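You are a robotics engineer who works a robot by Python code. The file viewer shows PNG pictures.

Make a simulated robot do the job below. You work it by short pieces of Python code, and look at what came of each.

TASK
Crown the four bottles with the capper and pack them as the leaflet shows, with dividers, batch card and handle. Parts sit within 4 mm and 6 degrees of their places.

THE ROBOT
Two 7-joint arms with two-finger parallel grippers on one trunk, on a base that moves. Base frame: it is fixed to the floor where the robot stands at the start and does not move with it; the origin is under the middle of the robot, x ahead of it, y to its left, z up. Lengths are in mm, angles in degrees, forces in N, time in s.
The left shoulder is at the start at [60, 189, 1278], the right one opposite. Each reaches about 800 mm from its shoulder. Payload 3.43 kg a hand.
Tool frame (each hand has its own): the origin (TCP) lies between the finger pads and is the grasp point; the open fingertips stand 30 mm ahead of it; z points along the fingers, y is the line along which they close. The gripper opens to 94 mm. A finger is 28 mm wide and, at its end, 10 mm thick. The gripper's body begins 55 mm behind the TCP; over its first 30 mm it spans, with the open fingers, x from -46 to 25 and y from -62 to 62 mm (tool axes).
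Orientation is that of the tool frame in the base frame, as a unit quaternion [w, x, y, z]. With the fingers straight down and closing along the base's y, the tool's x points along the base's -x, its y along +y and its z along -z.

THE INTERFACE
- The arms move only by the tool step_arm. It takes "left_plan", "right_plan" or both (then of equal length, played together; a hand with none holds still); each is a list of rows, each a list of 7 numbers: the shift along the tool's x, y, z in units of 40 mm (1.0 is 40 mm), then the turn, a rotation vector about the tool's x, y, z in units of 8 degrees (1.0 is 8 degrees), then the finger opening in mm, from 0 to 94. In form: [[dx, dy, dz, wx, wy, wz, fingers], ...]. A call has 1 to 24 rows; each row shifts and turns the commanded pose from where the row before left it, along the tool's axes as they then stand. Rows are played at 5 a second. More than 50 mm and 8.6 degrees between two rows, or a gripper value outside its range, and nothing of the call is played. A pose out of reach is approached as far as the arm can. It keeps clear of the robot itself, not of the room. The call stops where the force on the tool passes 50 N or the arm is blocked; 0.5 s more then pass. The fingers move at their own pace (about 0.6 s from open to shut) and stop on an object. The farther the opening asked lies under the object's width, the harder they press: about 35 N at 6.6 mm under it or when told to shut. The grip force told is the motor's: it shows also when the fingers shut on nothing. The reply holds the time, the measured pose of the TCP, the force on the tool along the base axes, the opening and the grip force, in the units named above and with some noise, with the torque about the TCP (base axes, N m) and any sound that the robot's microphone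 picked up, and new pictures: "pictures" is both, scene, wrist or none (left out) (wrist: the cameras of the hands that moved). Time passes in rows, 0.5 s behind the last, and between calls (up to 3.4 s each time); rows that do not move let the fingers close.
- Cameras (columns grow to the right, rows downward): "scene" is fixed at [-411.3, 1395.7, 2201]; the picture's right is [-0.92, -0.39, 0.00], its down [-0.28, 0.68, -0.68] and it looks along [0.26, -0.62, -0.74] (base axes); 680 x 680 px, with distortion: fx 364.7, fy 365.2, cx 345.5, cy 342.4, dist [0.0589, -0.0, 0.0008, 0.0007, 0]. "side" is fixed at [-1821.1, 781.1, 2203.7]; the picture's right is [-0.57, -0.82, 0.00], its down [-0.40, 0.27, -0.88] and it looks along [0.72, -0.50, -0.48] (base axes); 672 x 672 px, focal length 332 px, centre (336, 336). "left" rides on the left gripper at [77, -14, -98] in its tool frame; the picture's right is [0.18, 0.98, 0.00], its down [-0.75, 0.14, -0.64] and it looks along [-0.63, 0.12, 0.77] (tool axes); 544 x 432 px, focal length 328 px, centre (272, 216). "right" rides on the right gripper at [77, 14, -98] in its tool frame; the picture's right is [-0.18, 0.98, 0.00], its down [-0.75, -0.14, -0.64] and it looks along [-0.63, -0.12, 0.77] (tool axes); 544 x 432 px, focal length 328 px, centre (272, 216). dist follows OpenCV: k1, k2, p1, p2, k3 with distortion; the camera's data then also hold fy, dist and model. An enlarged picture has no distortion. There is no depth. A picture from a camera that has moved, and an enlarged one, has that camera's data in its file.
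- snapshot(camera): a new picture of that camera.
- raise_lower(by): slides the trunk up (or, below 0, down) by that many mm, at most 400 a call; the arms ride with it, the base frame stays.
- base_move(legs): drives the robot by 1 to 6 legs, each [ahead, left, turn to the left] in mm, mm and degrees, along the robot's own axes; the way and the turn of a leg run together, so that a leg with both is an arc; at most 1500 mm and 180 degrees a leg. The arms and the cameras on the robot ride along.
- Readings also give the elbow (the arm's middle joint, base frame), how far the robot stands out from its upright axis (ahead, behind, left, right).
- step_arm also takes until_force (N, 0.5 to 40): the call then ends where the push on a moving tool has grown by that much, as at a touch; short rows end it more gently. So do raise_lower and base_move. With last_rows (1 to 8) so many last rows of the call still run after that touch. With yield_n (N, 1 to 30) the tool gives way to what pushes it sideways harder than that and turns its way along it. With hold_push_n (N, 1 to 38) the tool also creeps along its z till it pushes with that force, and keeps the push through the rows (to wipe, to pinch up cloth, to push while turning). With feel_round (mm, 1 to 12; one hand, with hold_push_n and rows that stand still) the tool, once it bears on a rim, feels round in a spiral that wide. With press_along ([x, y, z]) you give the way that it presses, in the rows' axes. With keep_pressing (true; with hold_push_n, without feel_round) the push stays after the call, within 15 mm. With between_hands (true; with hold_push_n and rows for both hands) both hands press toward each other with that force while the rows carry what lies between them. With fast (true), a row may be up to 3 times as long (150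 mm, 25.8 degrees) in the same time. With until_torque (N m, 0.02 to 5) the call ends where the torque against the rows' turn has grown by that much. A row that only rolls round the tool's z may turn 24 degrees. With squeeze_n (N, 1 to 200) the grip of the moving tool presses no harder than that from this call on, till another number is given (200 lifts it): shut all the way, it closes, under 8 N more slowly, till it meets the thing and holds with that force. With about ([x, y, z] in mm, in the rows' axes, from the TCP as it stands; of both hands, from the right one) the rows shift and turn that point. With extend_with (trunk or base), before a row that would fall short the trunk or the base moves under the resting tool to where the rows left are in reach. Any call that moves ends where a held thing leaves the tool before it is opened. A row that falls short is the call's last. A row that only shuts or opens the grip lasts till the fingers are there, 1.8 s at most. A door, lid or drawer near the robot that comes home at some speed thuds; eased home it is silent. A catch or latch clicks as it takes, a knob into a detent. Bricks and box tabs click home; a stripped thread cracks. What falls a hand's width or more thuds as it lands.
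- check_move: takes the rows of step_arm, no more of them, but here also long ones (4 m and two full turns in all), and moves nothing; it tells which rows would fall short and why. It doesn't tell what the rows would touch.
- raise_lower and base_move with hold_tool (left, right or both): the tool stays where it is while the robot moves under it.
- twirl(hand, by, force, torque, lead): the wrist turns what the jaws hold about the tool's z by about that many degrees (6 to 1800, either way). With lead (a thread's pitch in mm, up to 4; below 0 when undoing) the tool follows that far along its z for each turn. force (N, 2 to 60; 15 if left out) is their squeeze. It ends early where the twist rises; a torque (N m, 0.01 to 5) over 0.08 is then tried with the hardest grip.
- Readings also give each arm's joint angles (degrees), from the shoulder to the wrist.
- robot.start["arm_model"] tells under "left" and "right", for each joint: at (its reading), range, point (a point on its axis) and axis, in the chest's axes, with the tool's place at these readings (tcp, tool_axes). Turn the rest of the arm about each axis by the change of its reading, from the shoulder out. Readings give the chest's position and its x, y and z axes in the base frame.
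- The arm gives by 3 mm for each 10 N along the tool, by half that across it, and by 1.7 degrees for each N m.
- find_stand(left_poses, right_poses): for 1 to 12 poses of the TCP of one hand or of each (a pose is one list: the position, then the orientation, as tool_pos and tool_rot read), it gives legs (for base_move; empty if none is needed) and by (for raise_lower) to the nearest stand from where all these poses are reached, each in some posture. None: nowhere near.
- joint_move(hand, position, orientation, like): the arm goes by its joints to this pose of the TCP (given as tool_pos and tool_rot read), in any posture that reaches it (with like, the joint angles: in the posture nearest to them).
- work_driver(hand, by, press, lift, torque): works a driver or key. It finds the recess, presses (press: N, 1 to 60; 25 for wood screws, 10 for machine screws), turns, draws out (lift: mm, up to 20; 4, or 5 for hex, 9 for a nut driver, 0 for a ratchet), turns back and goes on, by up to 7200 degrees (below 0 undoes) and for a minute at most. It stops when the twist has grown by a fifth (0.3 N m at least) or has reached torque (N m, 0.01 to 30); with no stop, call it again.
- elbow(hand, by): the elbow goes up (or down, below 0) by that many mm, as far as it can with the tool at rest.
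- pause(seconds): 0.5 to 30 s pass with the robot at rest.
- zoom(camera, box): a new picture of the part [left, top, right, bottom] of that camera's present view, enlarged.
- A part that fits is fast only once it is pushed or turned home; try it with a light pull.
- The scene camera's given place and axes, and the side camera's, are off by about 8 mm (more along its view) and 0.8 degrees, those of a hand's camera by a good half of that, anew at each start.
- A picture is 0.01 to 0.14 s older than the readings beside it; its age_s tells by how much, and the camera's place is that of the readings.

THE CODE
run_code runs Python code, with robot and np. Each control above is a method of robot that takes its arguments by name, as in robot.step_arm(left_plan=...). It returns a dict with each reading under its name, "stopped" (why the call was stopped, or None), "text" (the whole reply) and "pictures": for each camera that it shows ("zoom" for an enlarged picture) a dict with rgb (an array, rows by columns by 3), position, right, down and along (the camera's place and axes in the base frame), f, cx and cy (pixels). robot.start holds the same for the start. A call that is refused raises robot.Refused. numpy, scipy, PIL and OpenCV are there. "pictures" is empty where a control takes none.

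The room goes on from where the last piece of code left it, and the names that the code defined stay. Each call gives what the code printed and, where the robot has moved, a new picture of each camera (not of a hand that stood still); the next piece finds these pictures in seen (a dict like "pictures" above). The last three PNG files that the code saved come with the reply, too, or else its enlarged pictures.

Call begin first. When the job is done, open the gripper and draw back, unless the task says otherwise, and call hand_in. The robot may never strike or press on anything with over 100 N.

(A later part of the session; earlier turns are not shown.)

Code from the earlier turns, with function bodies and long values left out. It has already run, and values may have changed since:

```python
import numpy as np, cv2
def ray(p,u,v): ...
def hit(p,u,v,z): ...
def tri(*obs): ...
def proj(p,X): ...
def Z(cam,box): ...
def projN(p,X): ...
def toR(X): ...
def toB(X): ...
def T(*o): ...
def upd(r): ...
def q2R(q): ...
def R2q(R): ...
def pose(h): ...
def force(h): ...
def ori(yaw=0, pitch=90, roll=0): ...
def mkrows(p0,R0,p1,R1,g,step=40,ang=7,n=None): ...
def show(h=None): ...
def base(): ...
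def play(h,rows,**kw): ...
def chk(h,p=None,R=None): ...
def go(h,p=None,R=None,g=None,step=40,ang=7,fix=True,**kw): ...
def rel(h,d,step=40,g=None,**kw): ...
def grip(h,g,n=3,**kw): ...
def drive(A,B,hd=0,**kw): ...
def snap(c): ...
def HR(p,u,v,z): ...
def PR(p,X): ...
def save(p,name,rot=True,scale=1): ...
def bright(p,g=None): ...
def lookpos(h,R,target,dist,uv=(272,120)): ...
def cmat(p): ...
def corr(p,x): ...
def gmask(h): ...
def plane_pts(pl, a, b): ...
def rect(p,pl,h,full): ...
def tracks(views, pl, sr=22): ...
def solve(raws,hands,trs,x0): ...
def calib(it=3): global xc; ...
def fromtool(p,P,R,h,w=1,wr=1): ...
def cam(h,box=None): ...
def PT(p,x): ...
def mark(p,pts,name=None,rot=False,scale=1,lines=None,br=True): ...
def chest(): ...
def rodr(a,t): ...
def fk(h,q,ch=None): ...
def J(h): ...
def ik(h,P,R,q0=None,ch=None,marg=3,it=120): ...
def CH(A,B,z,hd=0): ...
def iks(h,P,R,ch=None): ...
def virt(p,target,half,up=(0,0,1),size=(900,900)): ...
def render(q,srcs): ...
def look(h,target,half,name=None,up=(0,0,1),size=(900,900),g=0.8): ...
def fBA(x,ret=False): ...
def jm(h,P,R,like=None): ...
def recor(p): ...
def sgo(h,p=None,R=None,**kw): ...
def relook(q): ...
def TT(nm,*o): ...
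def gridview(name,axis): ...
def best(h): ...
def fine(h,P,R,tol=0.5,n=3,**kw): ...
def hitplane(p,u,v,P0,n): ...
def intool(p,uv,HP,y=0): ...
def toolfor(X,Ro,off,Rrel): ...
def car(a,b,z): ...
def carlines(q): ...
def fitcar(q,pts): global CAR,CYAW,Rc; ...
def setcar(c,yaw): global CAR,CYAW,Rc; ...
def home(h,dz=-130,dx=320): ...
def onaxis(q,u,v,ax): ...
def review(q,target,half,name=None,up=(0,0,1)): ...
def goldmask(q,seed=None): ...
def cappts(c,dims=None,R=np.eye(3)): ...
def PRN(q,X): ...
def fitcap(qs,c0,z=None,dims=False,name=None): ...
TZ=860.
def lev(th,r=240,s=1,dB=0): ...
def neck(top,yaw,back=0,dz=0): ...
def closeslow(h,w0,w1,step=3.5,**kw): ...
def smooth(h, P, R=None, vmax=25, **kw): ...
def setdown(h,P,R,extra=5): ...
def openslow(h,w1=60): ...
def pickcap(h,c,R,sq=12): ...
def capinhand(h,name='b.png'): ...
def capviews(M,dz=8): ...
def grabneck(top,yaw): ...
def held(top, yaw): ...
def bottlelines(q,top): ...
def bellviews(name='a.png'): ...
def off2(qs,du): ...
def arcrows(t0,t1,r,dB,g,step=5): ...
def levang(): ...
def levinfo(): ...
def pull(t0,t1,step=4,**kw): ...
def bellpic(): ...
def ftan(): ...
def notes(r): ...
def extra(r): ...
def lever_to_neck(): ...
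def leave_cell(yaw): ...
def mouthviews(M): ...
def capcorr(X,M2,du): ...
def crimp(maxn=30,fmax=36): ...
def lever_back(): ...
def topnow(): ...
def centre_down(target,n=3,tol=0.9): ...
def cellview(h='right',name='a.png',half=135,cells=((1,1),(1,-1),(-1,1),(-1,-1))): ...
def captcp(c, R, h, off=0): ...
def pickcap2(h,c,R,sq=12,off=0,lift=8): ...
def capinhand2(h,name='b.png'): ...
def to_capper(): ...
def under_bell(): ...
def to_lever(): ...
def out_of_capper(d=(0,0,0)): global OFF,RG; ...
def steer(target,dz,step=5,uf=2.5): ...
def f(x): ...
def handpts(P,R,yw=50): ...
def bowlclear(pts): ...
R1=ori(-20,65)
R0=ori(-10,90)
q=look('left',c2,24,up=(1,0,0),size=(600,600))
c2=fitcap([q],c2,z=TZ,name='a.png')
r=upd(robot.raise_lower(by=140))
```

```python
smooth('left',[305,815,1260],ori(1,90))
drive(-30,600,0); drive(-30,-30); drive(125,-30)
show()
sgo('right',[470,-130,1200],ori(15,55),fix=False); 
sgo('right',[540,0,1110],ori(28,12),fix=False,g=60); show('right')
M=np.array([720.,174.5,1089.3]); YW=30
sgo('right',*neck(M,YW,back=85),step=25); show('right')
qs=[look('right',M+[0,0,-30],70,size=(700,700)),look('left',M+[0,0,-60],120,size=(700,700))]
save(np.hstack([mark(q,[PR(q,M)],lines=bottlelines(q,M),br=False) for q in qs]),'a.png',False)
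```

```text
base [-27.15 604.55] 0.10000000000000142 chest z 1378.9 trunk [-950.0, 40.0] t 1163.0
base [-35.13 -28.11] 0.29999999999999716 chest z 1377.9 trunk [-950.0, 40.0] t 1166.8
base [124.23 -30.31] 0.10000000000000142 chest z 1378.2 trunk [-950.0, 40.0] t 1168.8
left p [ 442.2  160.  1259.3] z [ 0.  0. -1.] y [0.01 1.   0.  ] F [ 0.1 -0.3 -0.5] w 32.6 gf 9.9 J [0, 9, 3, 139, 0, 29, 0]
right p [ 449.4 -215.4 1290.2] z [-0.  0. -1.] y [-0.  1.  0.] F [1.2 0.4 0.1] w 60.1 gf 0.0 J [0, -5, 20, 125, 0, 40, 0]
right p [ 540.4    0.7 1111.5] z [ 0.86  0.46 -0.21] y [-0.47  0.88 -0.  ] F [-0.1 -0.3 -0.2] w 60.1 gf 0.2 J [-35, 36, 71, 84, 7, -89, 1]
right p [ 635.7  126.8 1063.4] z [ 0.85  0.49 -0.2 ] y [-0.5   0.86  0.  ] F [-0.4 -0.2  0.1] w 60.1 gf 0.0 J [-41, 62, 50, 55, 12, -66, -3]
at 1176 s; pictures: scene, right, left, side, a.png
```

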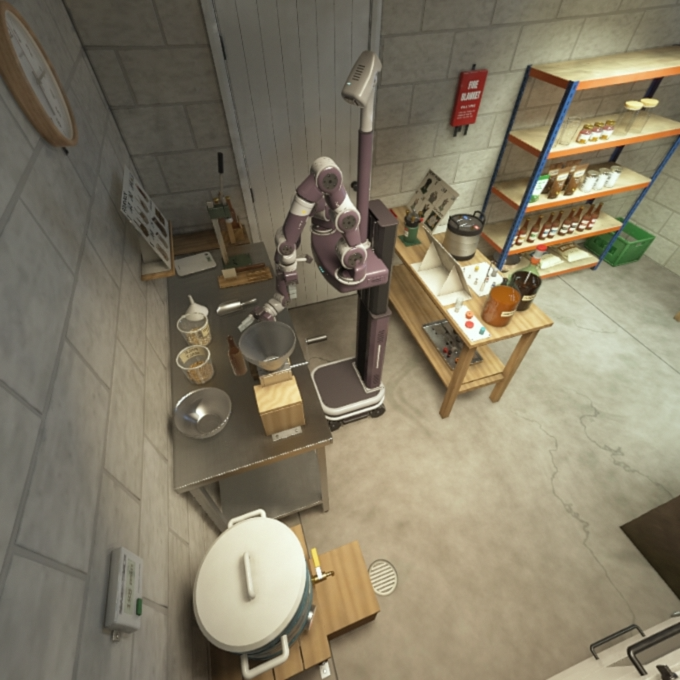

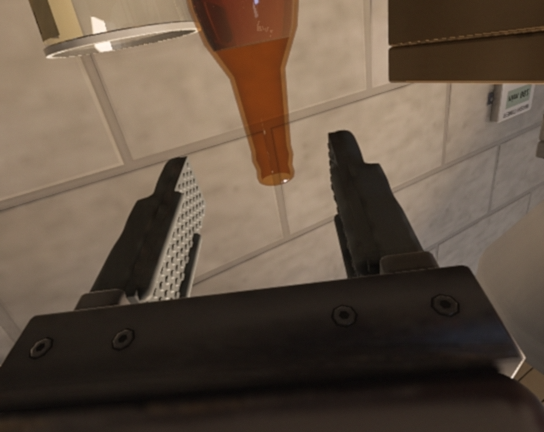

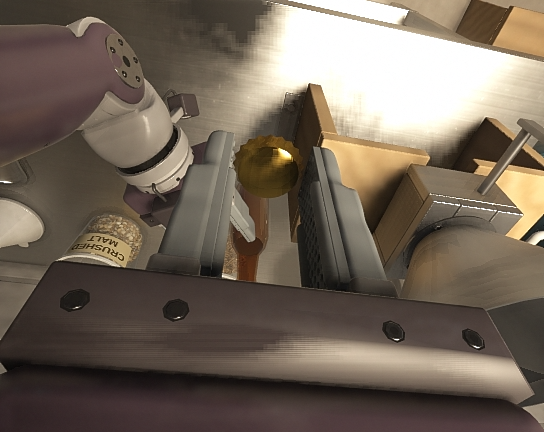

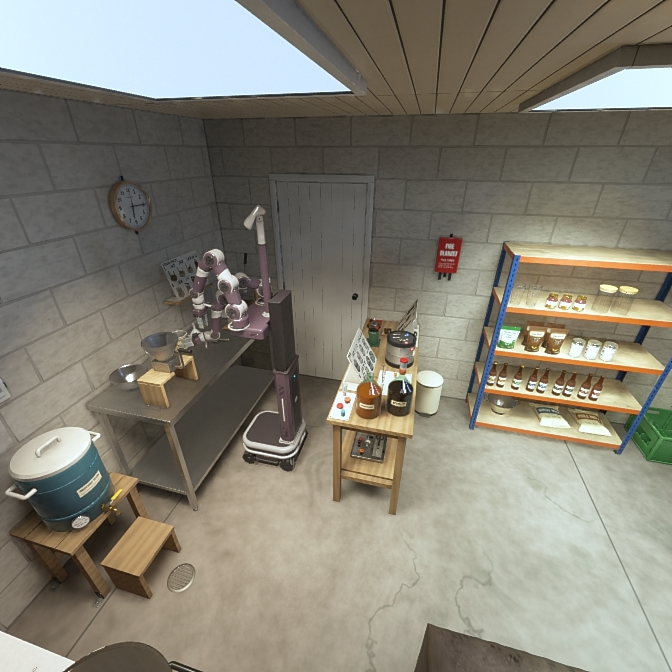

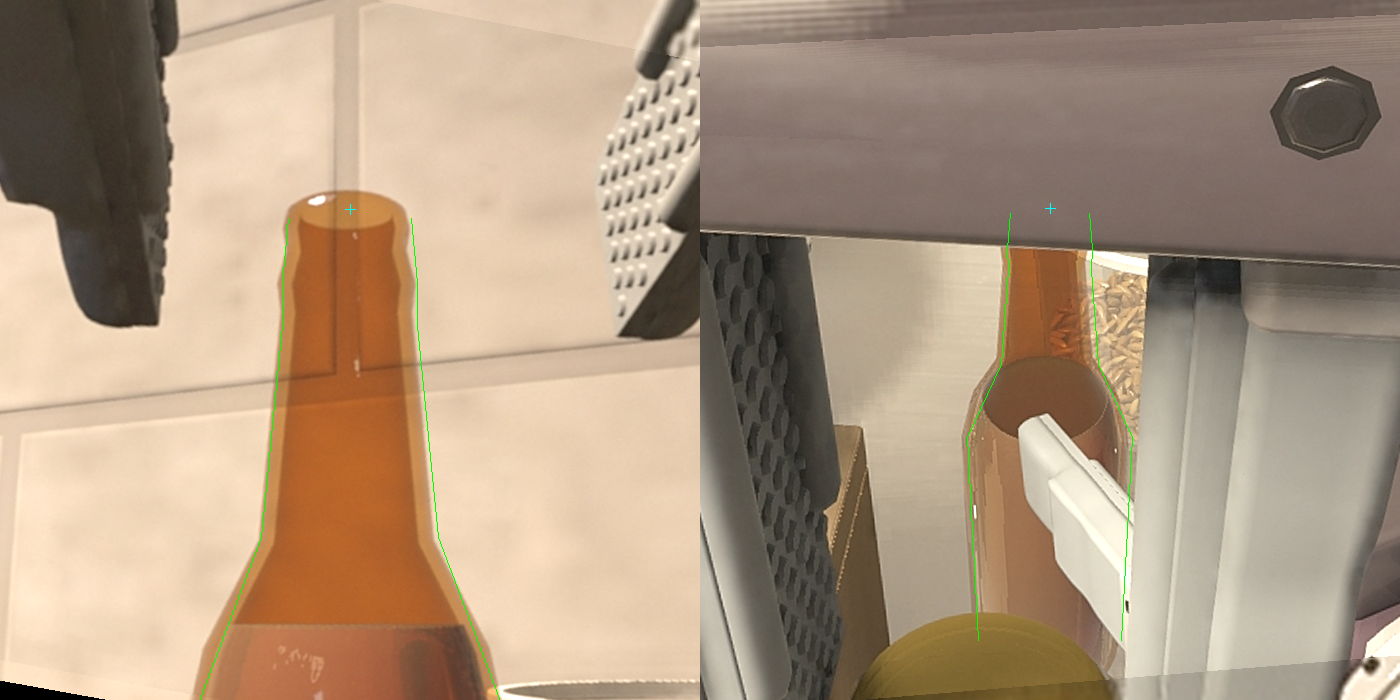

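```python
M=np.array([720.3,175.5,1089.3])
OFF,RG=grabneck(M,YW)
p,R=pose('right'); smooth('right',p+[0,0,25],R,vmax=8)
S4=np.array([640,50,1089.3]); YW=24
P,R=held(S4,YW); smooth('right',P+[0,0,25],R,vmax=15); setdown('right',P,R); M=topnow(); print(M)
openslow('right')
M[2]=1089.5
smooth('right',neck(M,YW,back=80)[0],R)
RC3=ori(0,90); smooth('left',M+[-5,0,100],RC3)
qm=mouthviews(M)
```

```text
fine err [ 1.8  1.6 -0.4] 0.18
right p [ 709.9  168.8 1064. ] z [ 0.85  0.49 -0.2 ] y [-0.5   0.86  0.  ] F [0.4 0.  1.4] w 29.6 gf 34.6 J [-39, 76, 35, 40, 12, -50, -5]
top in tool [-28.     0.46   7.77]
  >> stopped in row 8 (right hand): the force on the tool changed by as much as was asked; the commanded pose now l | 
set down at dz [ 1.  -0.9 -0.2] [ 0.2 -0.1 -3.7]
[ 640.84   48.28 1089.9 ]
at 1199 s; pictures: scene, right, left, side, b.png
```

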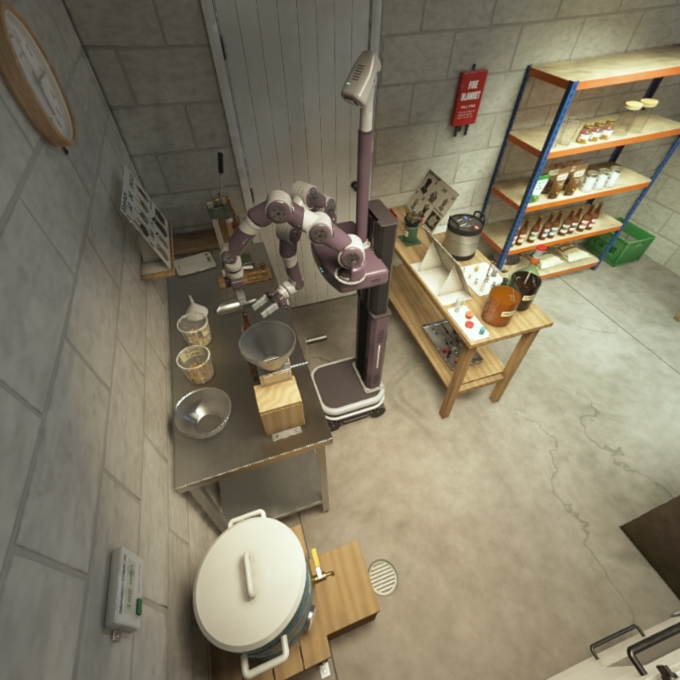

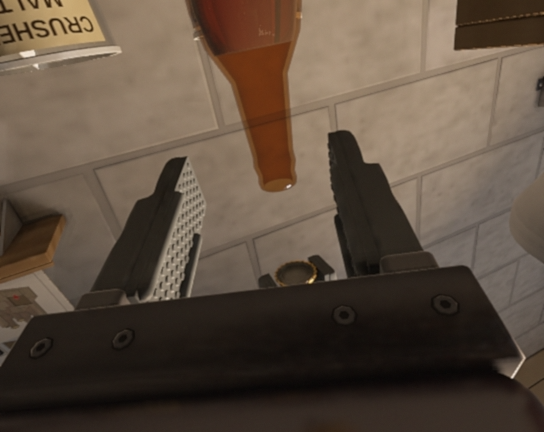

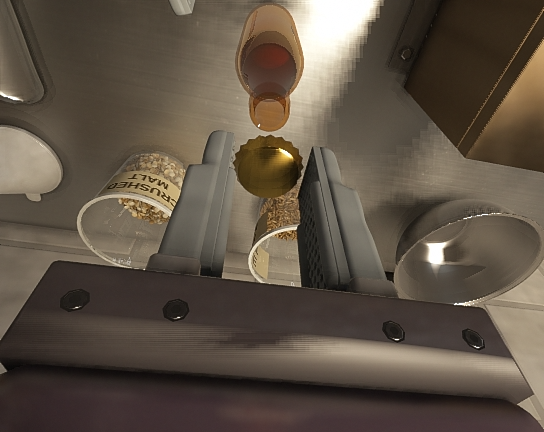

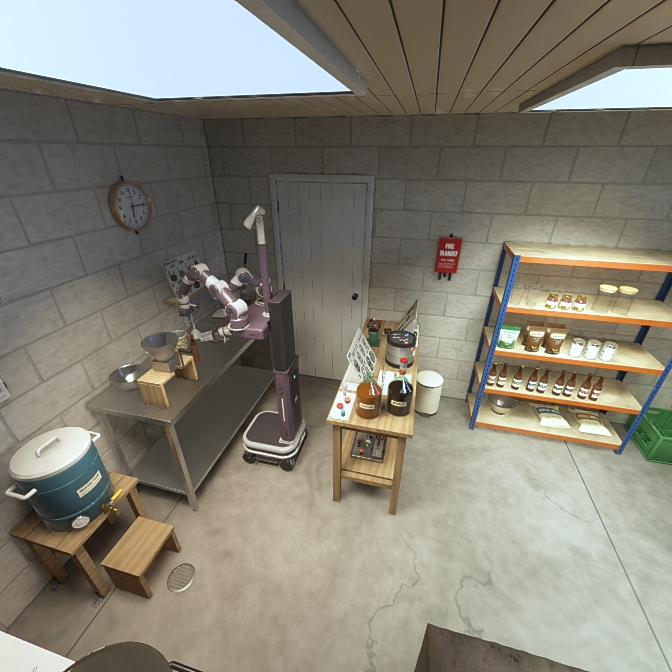

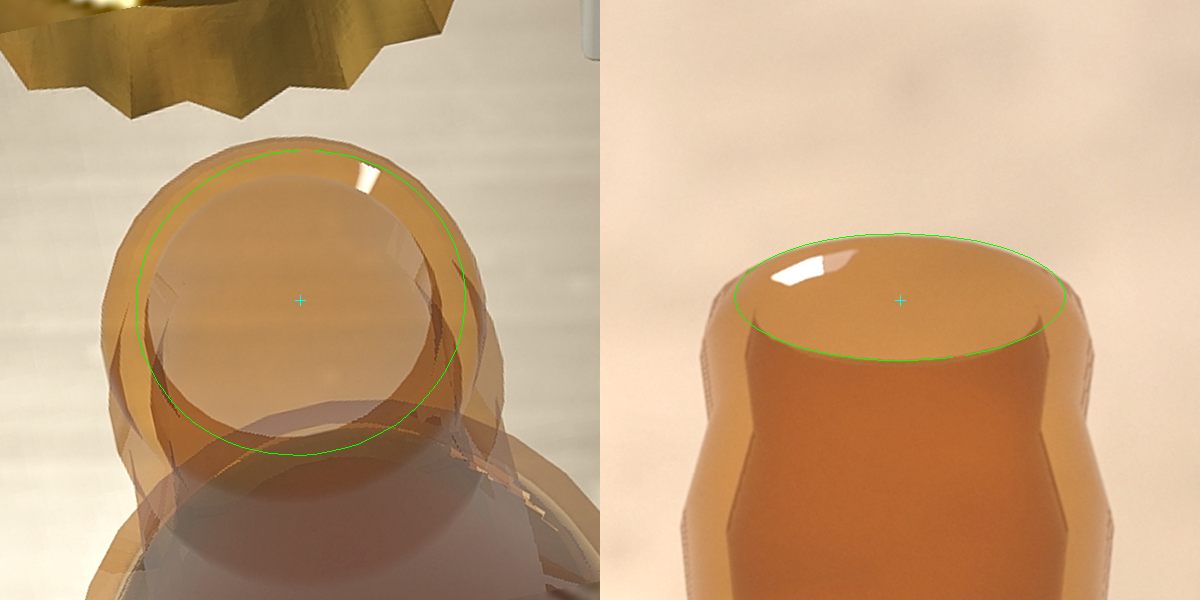

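```python
M2,e=T((qm[0],291,305),(qm[1],297,301)); print(M2-M,e); M=M2.copy()
sgo('left',M+[0,0,38.5],RC3,step=12,until_force=2); print(best('left')[0]-M)
qa,qb=capviews(M)
```

```text
[-0.21  0.39 -0.12] [0.24 0.24]
[-0.8   0.48 37.58]
at 1203 s; pictures: scene, left, side, a.png
```

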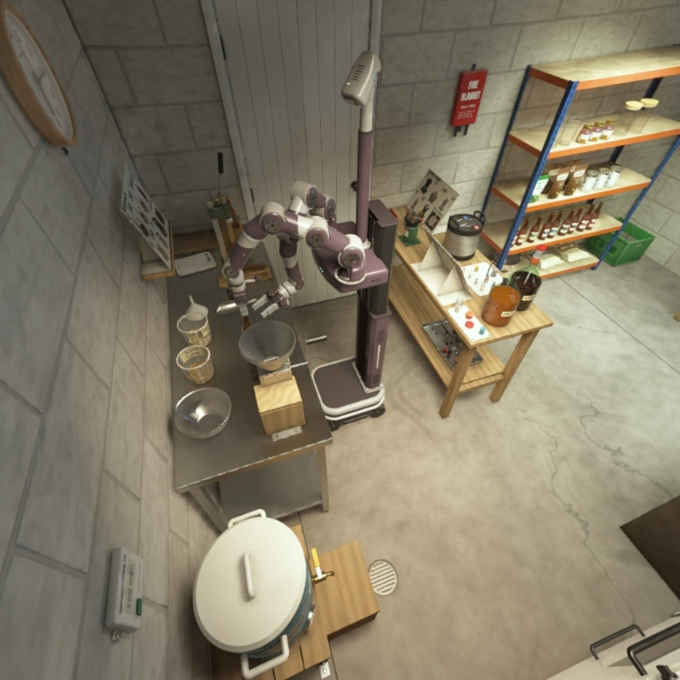

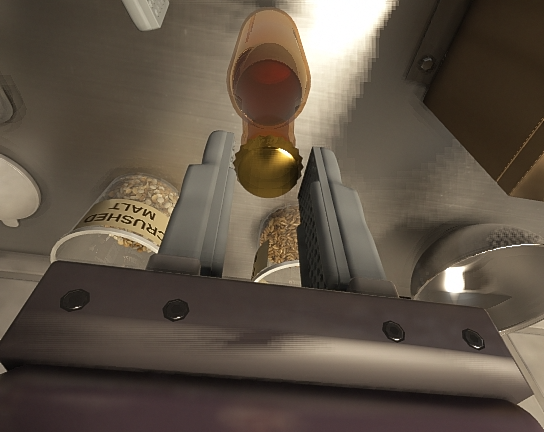

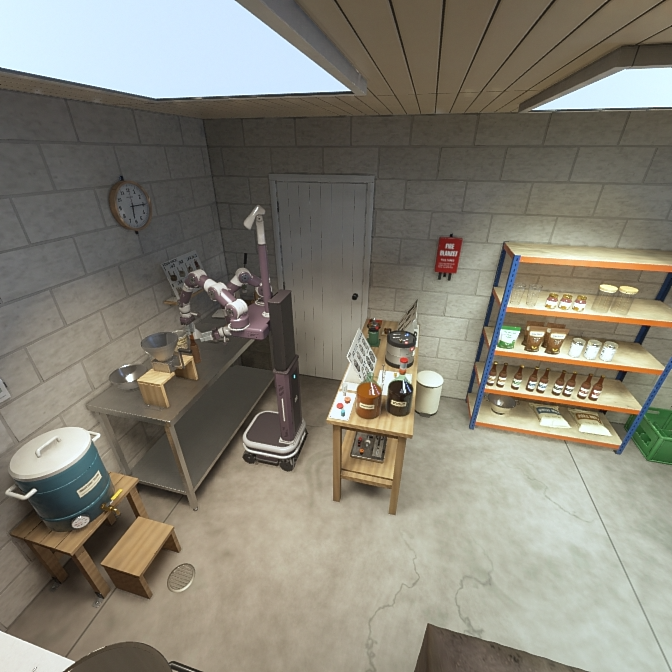

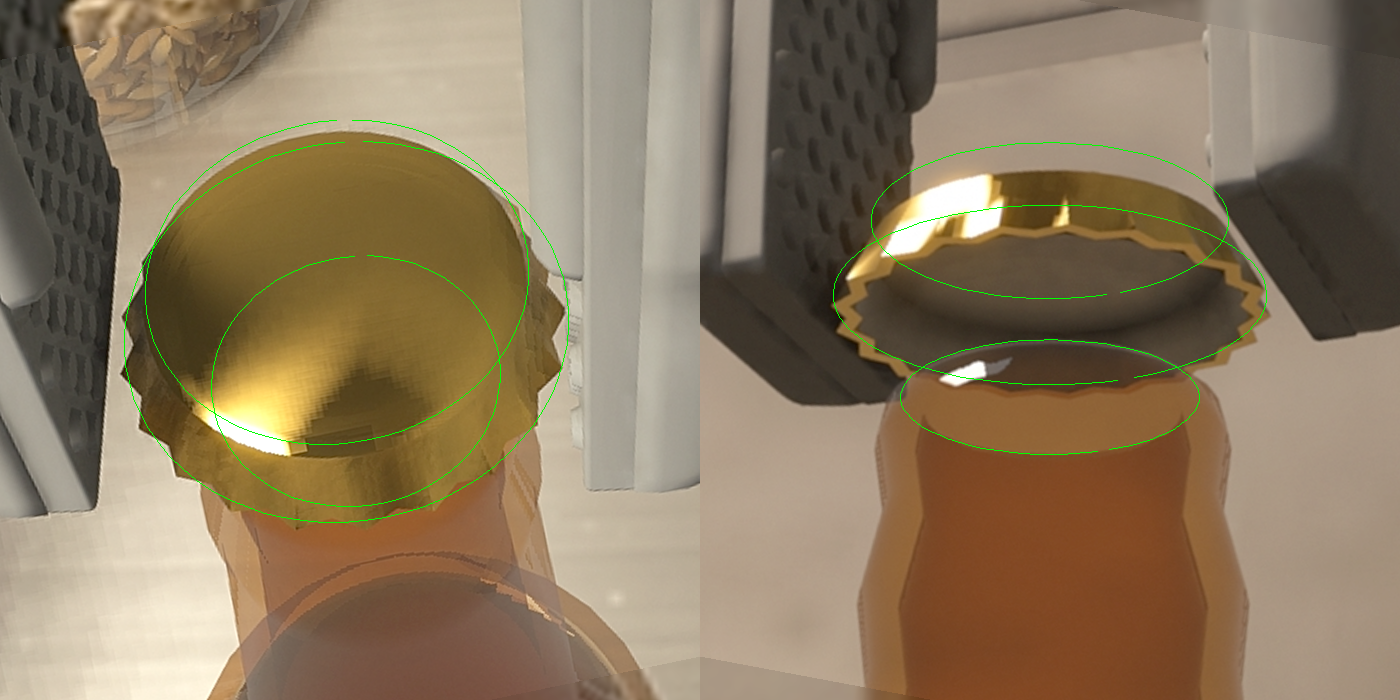

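```python
X,e=T((qa,343,339),(qb,350,314)); print(X-M,e)
d=capcorr(X,M,352-350)
rel('left',d+[0,0,-3]); print(best('left')[0]-M)
qa,qb=capviews(M,3.5)
```

```text
[-0.57  0.04  6.67] [0.23 0.23]
shift [0.54 0.03 0.  ]
[-0.8   0.32 35.8 ]
at 1204 s; pictures: scene, side, a.png
```

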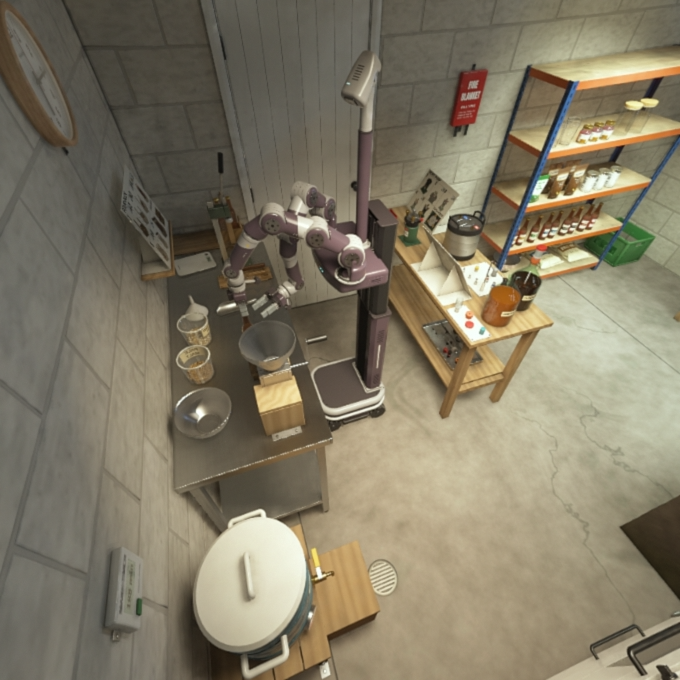

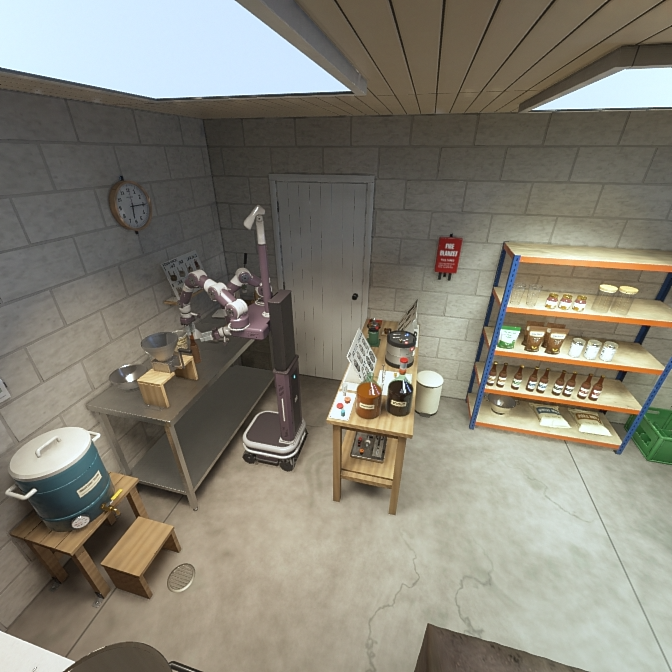

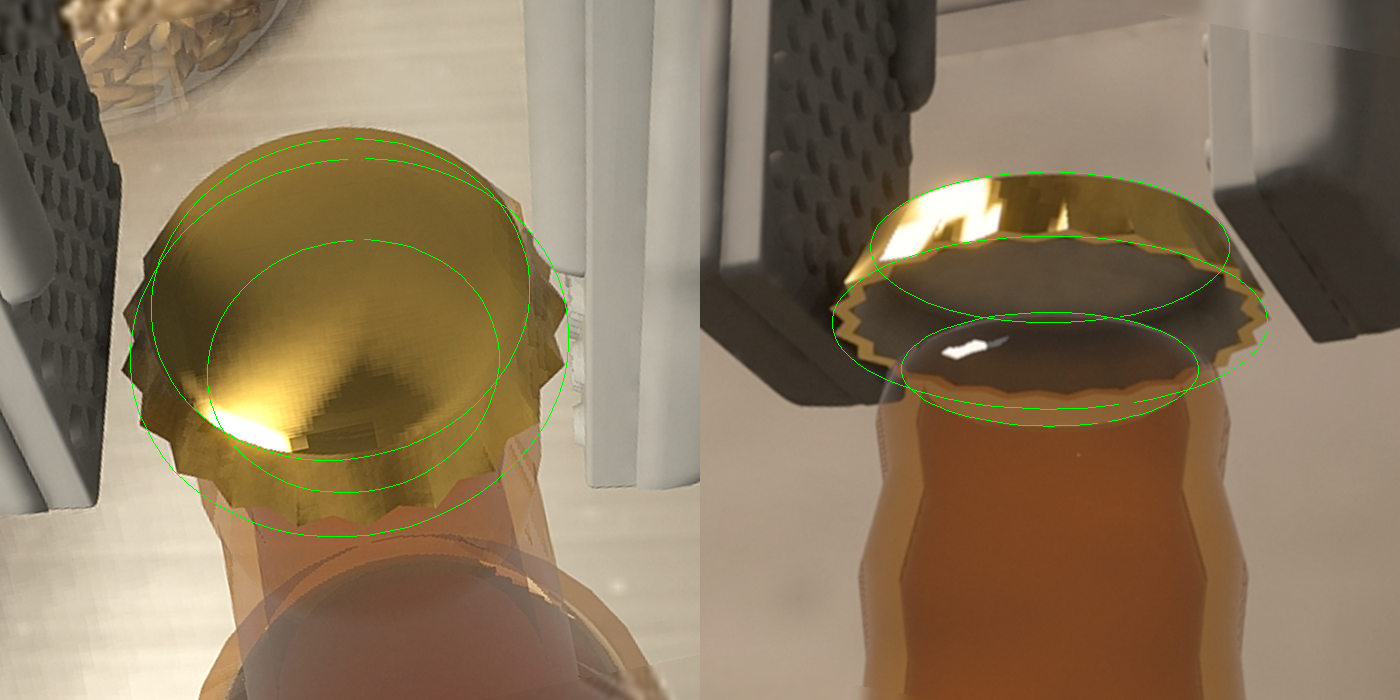

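```python
r=rel('left',[0,-0.2,-11.5],step=1.3,until_force=2); show('left'); print(best('left')[0]-M)
qa,qb=capviews(M,-5)
```

```text
>> stopped in row 9 (left hand): the force on the tool changed by as much as was asked; the commanded pose now li | 
left p [ 641.6   47.7 1114.8] z [ 0.  0. -1.] y [0.01 1.   0.  ] F [0.6 0.5 1.6] w 32.4 gf 9.2 J [-14, 56, 0, 88, 0, 35, 14]
[ 0.08 -0.78 25.78]
at 1206 s; pictures: scene, left, side, a.png
```

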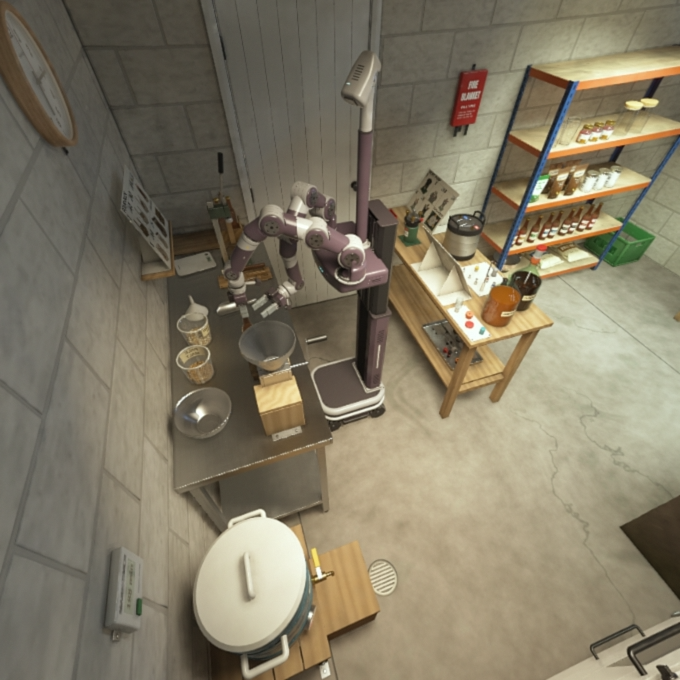

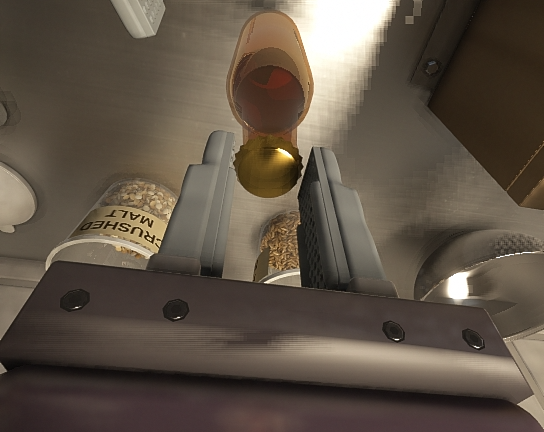

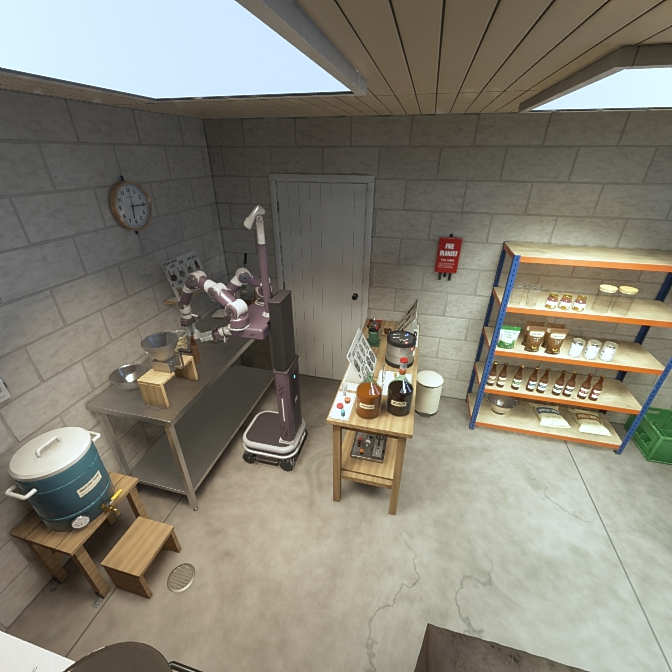

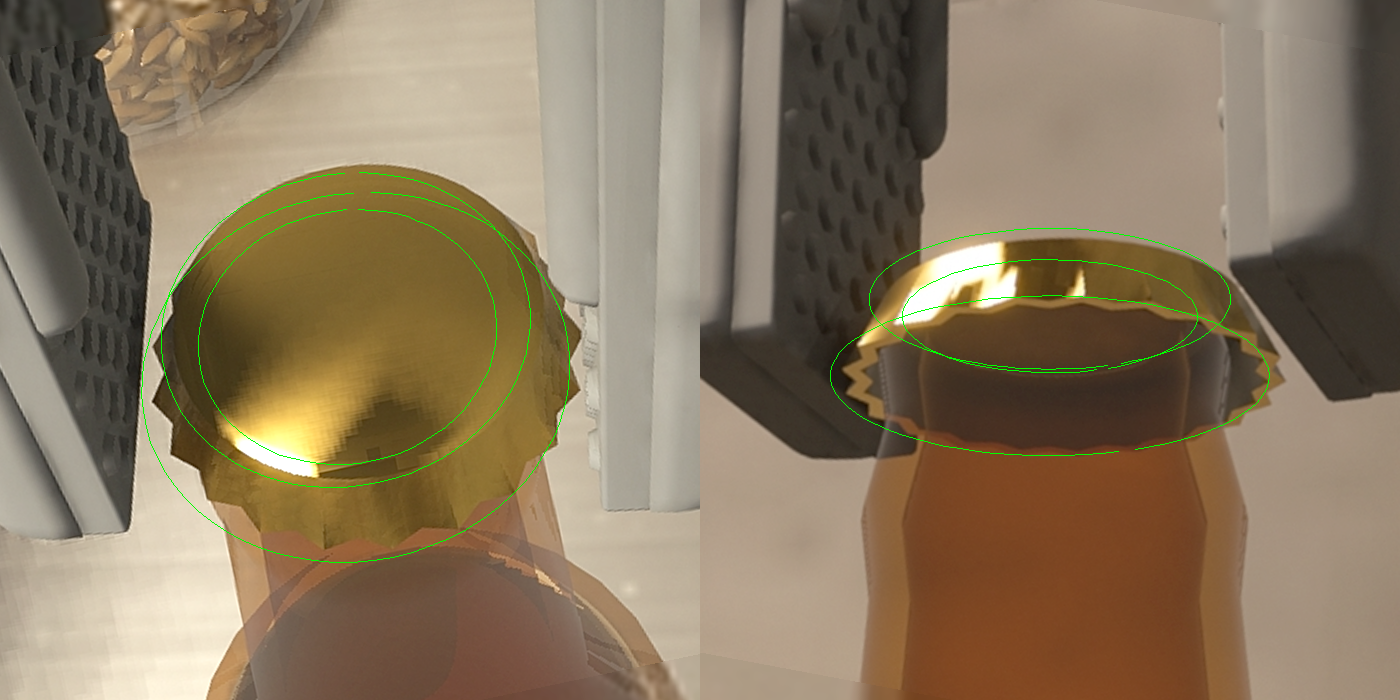

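```python
openslow('left',50); rel('left',[0,0,70],step=12)
qa,qb=capviews(M,-5)
sgo('left',[520,135,1230],ori(0,90),fix=False); home('left')
M[2]=1089.3
OFF,RG=grabneck(M,YW)
p,R=pose('right'); smooth('right',p+[0,0,25],R,vmax=8); 
smooth('right',*held([640,15,1200],18),vmax=15); show('right')
q=look('right',[640,15,1200],30,'b.png',size=(600,600))
```

```text
fine err [-0.5  0.3  0.6] 0.44
right p [ 631.4   44.3 1062.1] z [ 0.89  0.4  -0.21] y [-0.41  0.91  0.  ] F [ 0.1 -0.2  0.2] w 29.8 gf 34.5 J [-34, 55, 58, 62, 10, -74, -1]
top in tool [-28.79   0.04   4.89]
right p [ 627.8   10.5 1175.8] z [ 0.93  0.31 -0.2 ] y [-0.31  0.95  0.01] F [ 0.8 -0.5 -4.6] w 29.3 gf 34.1 J [-33, 28, 62, 83, 15, -72, -1]
at 1222 s; pictures: scene, right, left, side, a.png, b.png
```

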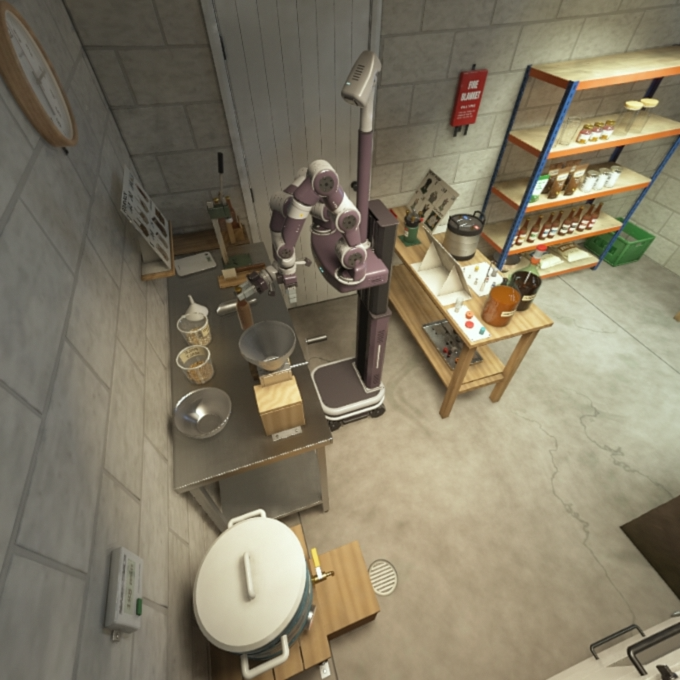

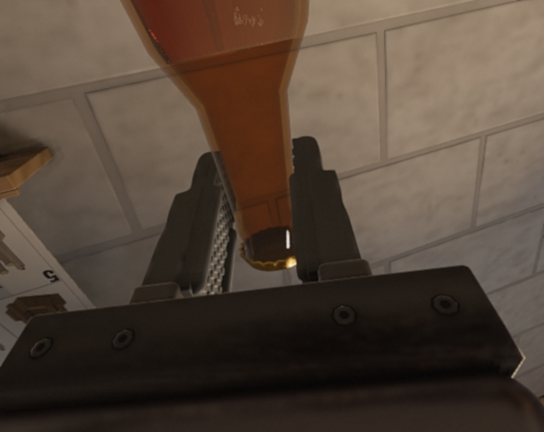

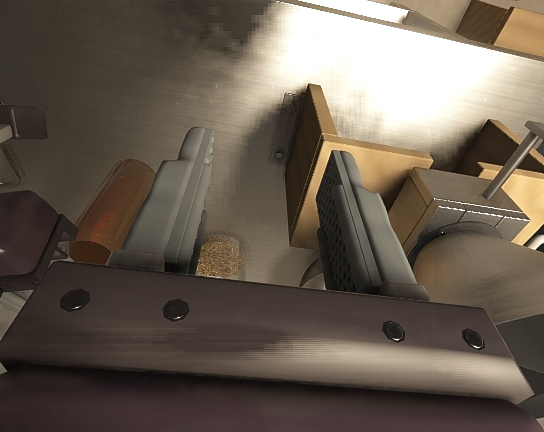

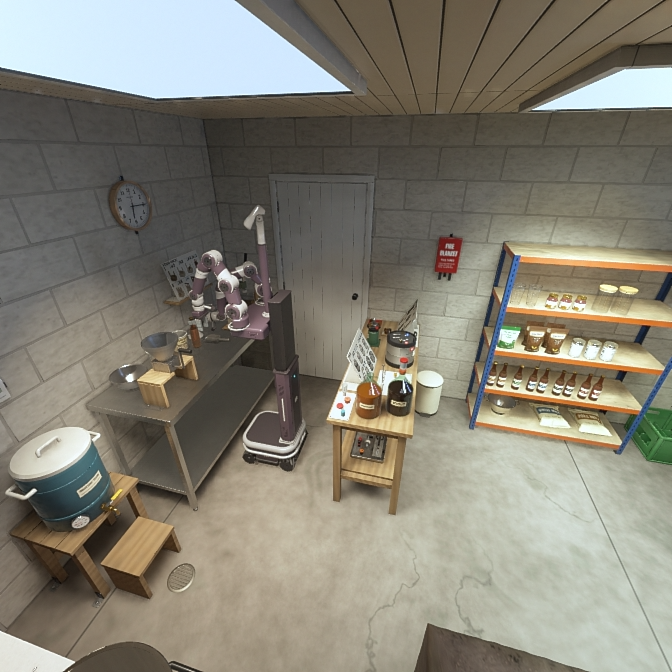

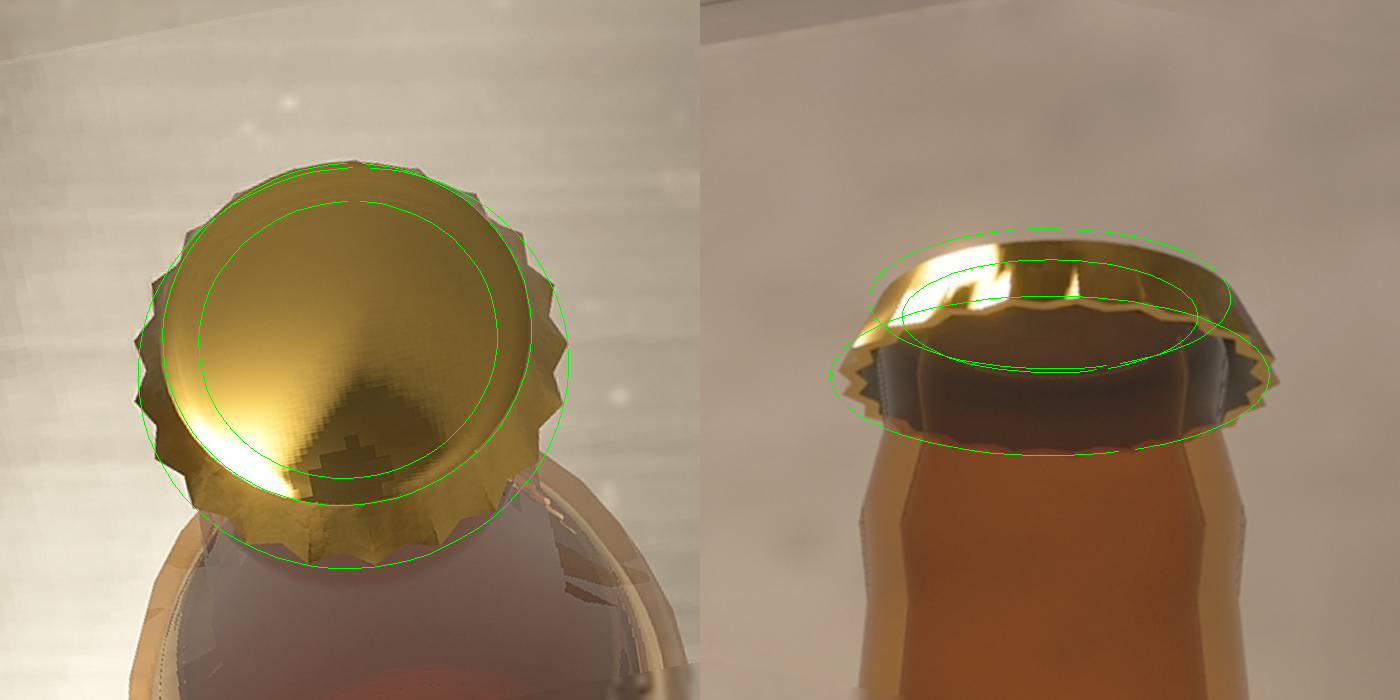

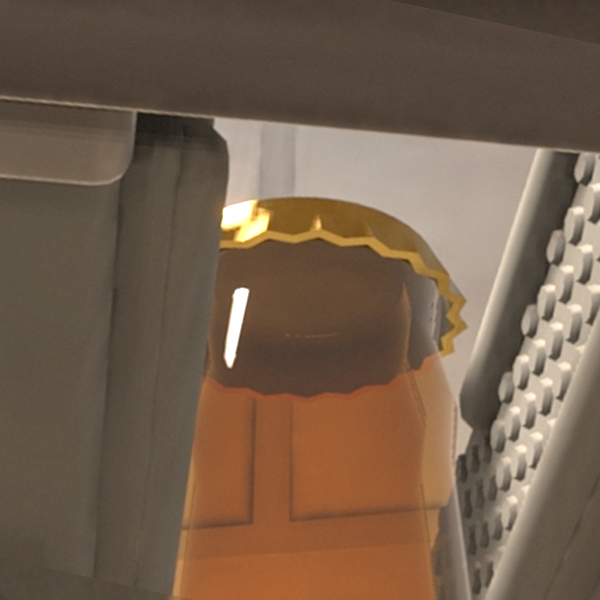

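```python
q=to_capper()
```

```text
base [-34.9  -29.94] 0.0 chest z 1377.9 trunk [-950.0, 40.0] t 1223.8
base [ -47.75 -696.7 ] -0.10000000000000142 chest z 1377.1 trunk [-950.0, 40.0] t 1227.7
left p [ 511.7 -450.6 1150.7] z [ 0.19 -0.59 -0.79] y [ 0.95  0.31 -0.  ] F [ 0.  -0.7  0.5] w 93.8 gf 0.0 J [22, 52, 18, 71, 49, 55, -128]
right p [ 552.9 -678.3 1082.9] z [ 0.93  0.3  -0.21] y [-0.31  0.95 -0.  ] F [-0.3 -0.6 -5.7] w 29.3 gf 34.3 J [-23, 57, 52, 58, 6, -64, -1]
at 1237 s; pictures: scene, right, left, side, a.png
```

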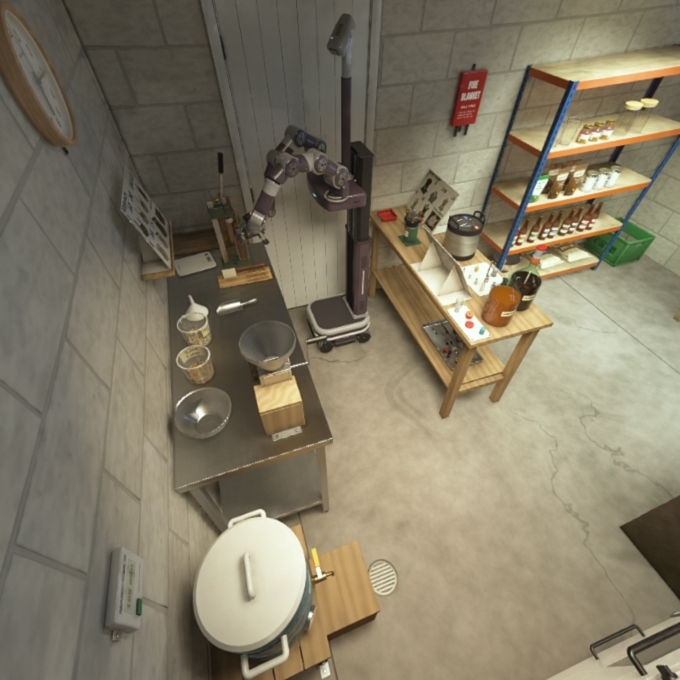

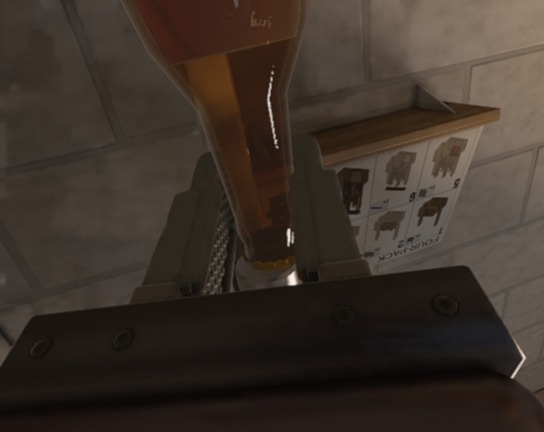

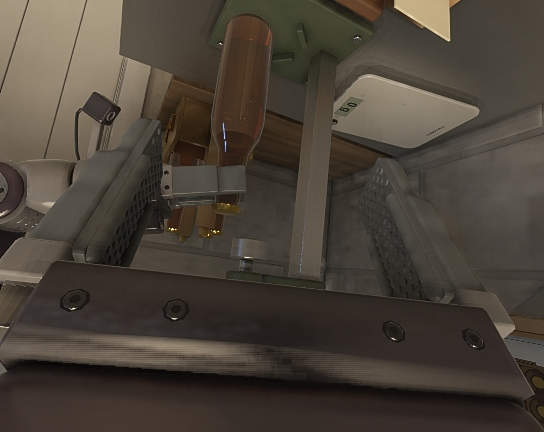

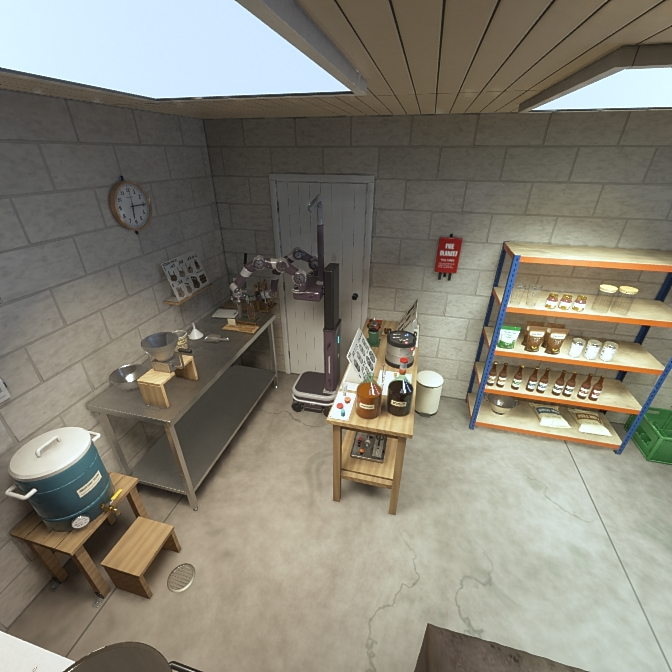

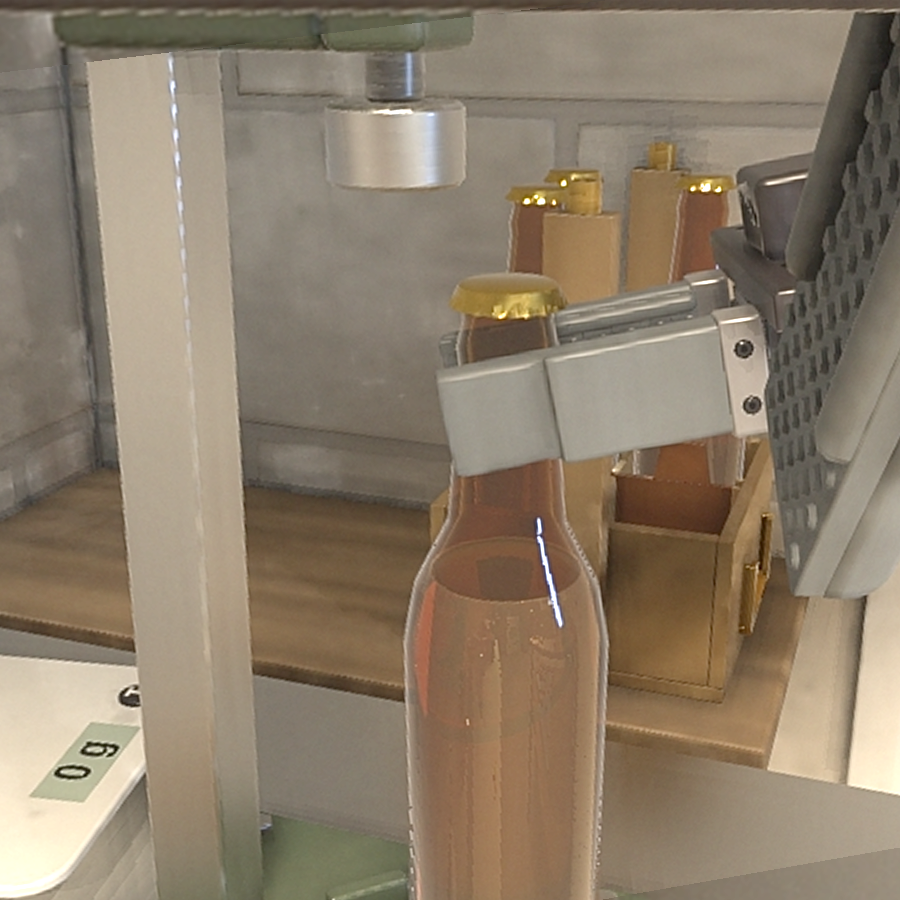

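```python
qs=under_bell()
```

```text
right p [ 582.6 -677.3 1077.5] z [ 0.93  0.3  -0.21] y [-0.31  0.95  0.  ] F [ 0.1 -0.9 -5.4] w 29.3 gf 34.6 J [-22, 62, 47, 52, 4, -59, -1]
fine err [-1.4 -1.6 -0.1] 0.36
  >> stopped in row 8 (right hand): the force on the tool changed by as much as was asked; the commanded pose now l | 
right p [ 586.5 -676.4 1074.9] z [ 0.93  0.3  -0.21] y [-0.31  0.95  0.  ] F [-0.2 -0.9 -3.1] w 29.3 gf 34.3 J [-22, 64, 46, 51, 4, -59, -1]
top [ 596.21 -673.71 1101.67]
at 1248 s; pictures: scene, right, side, a.png
```

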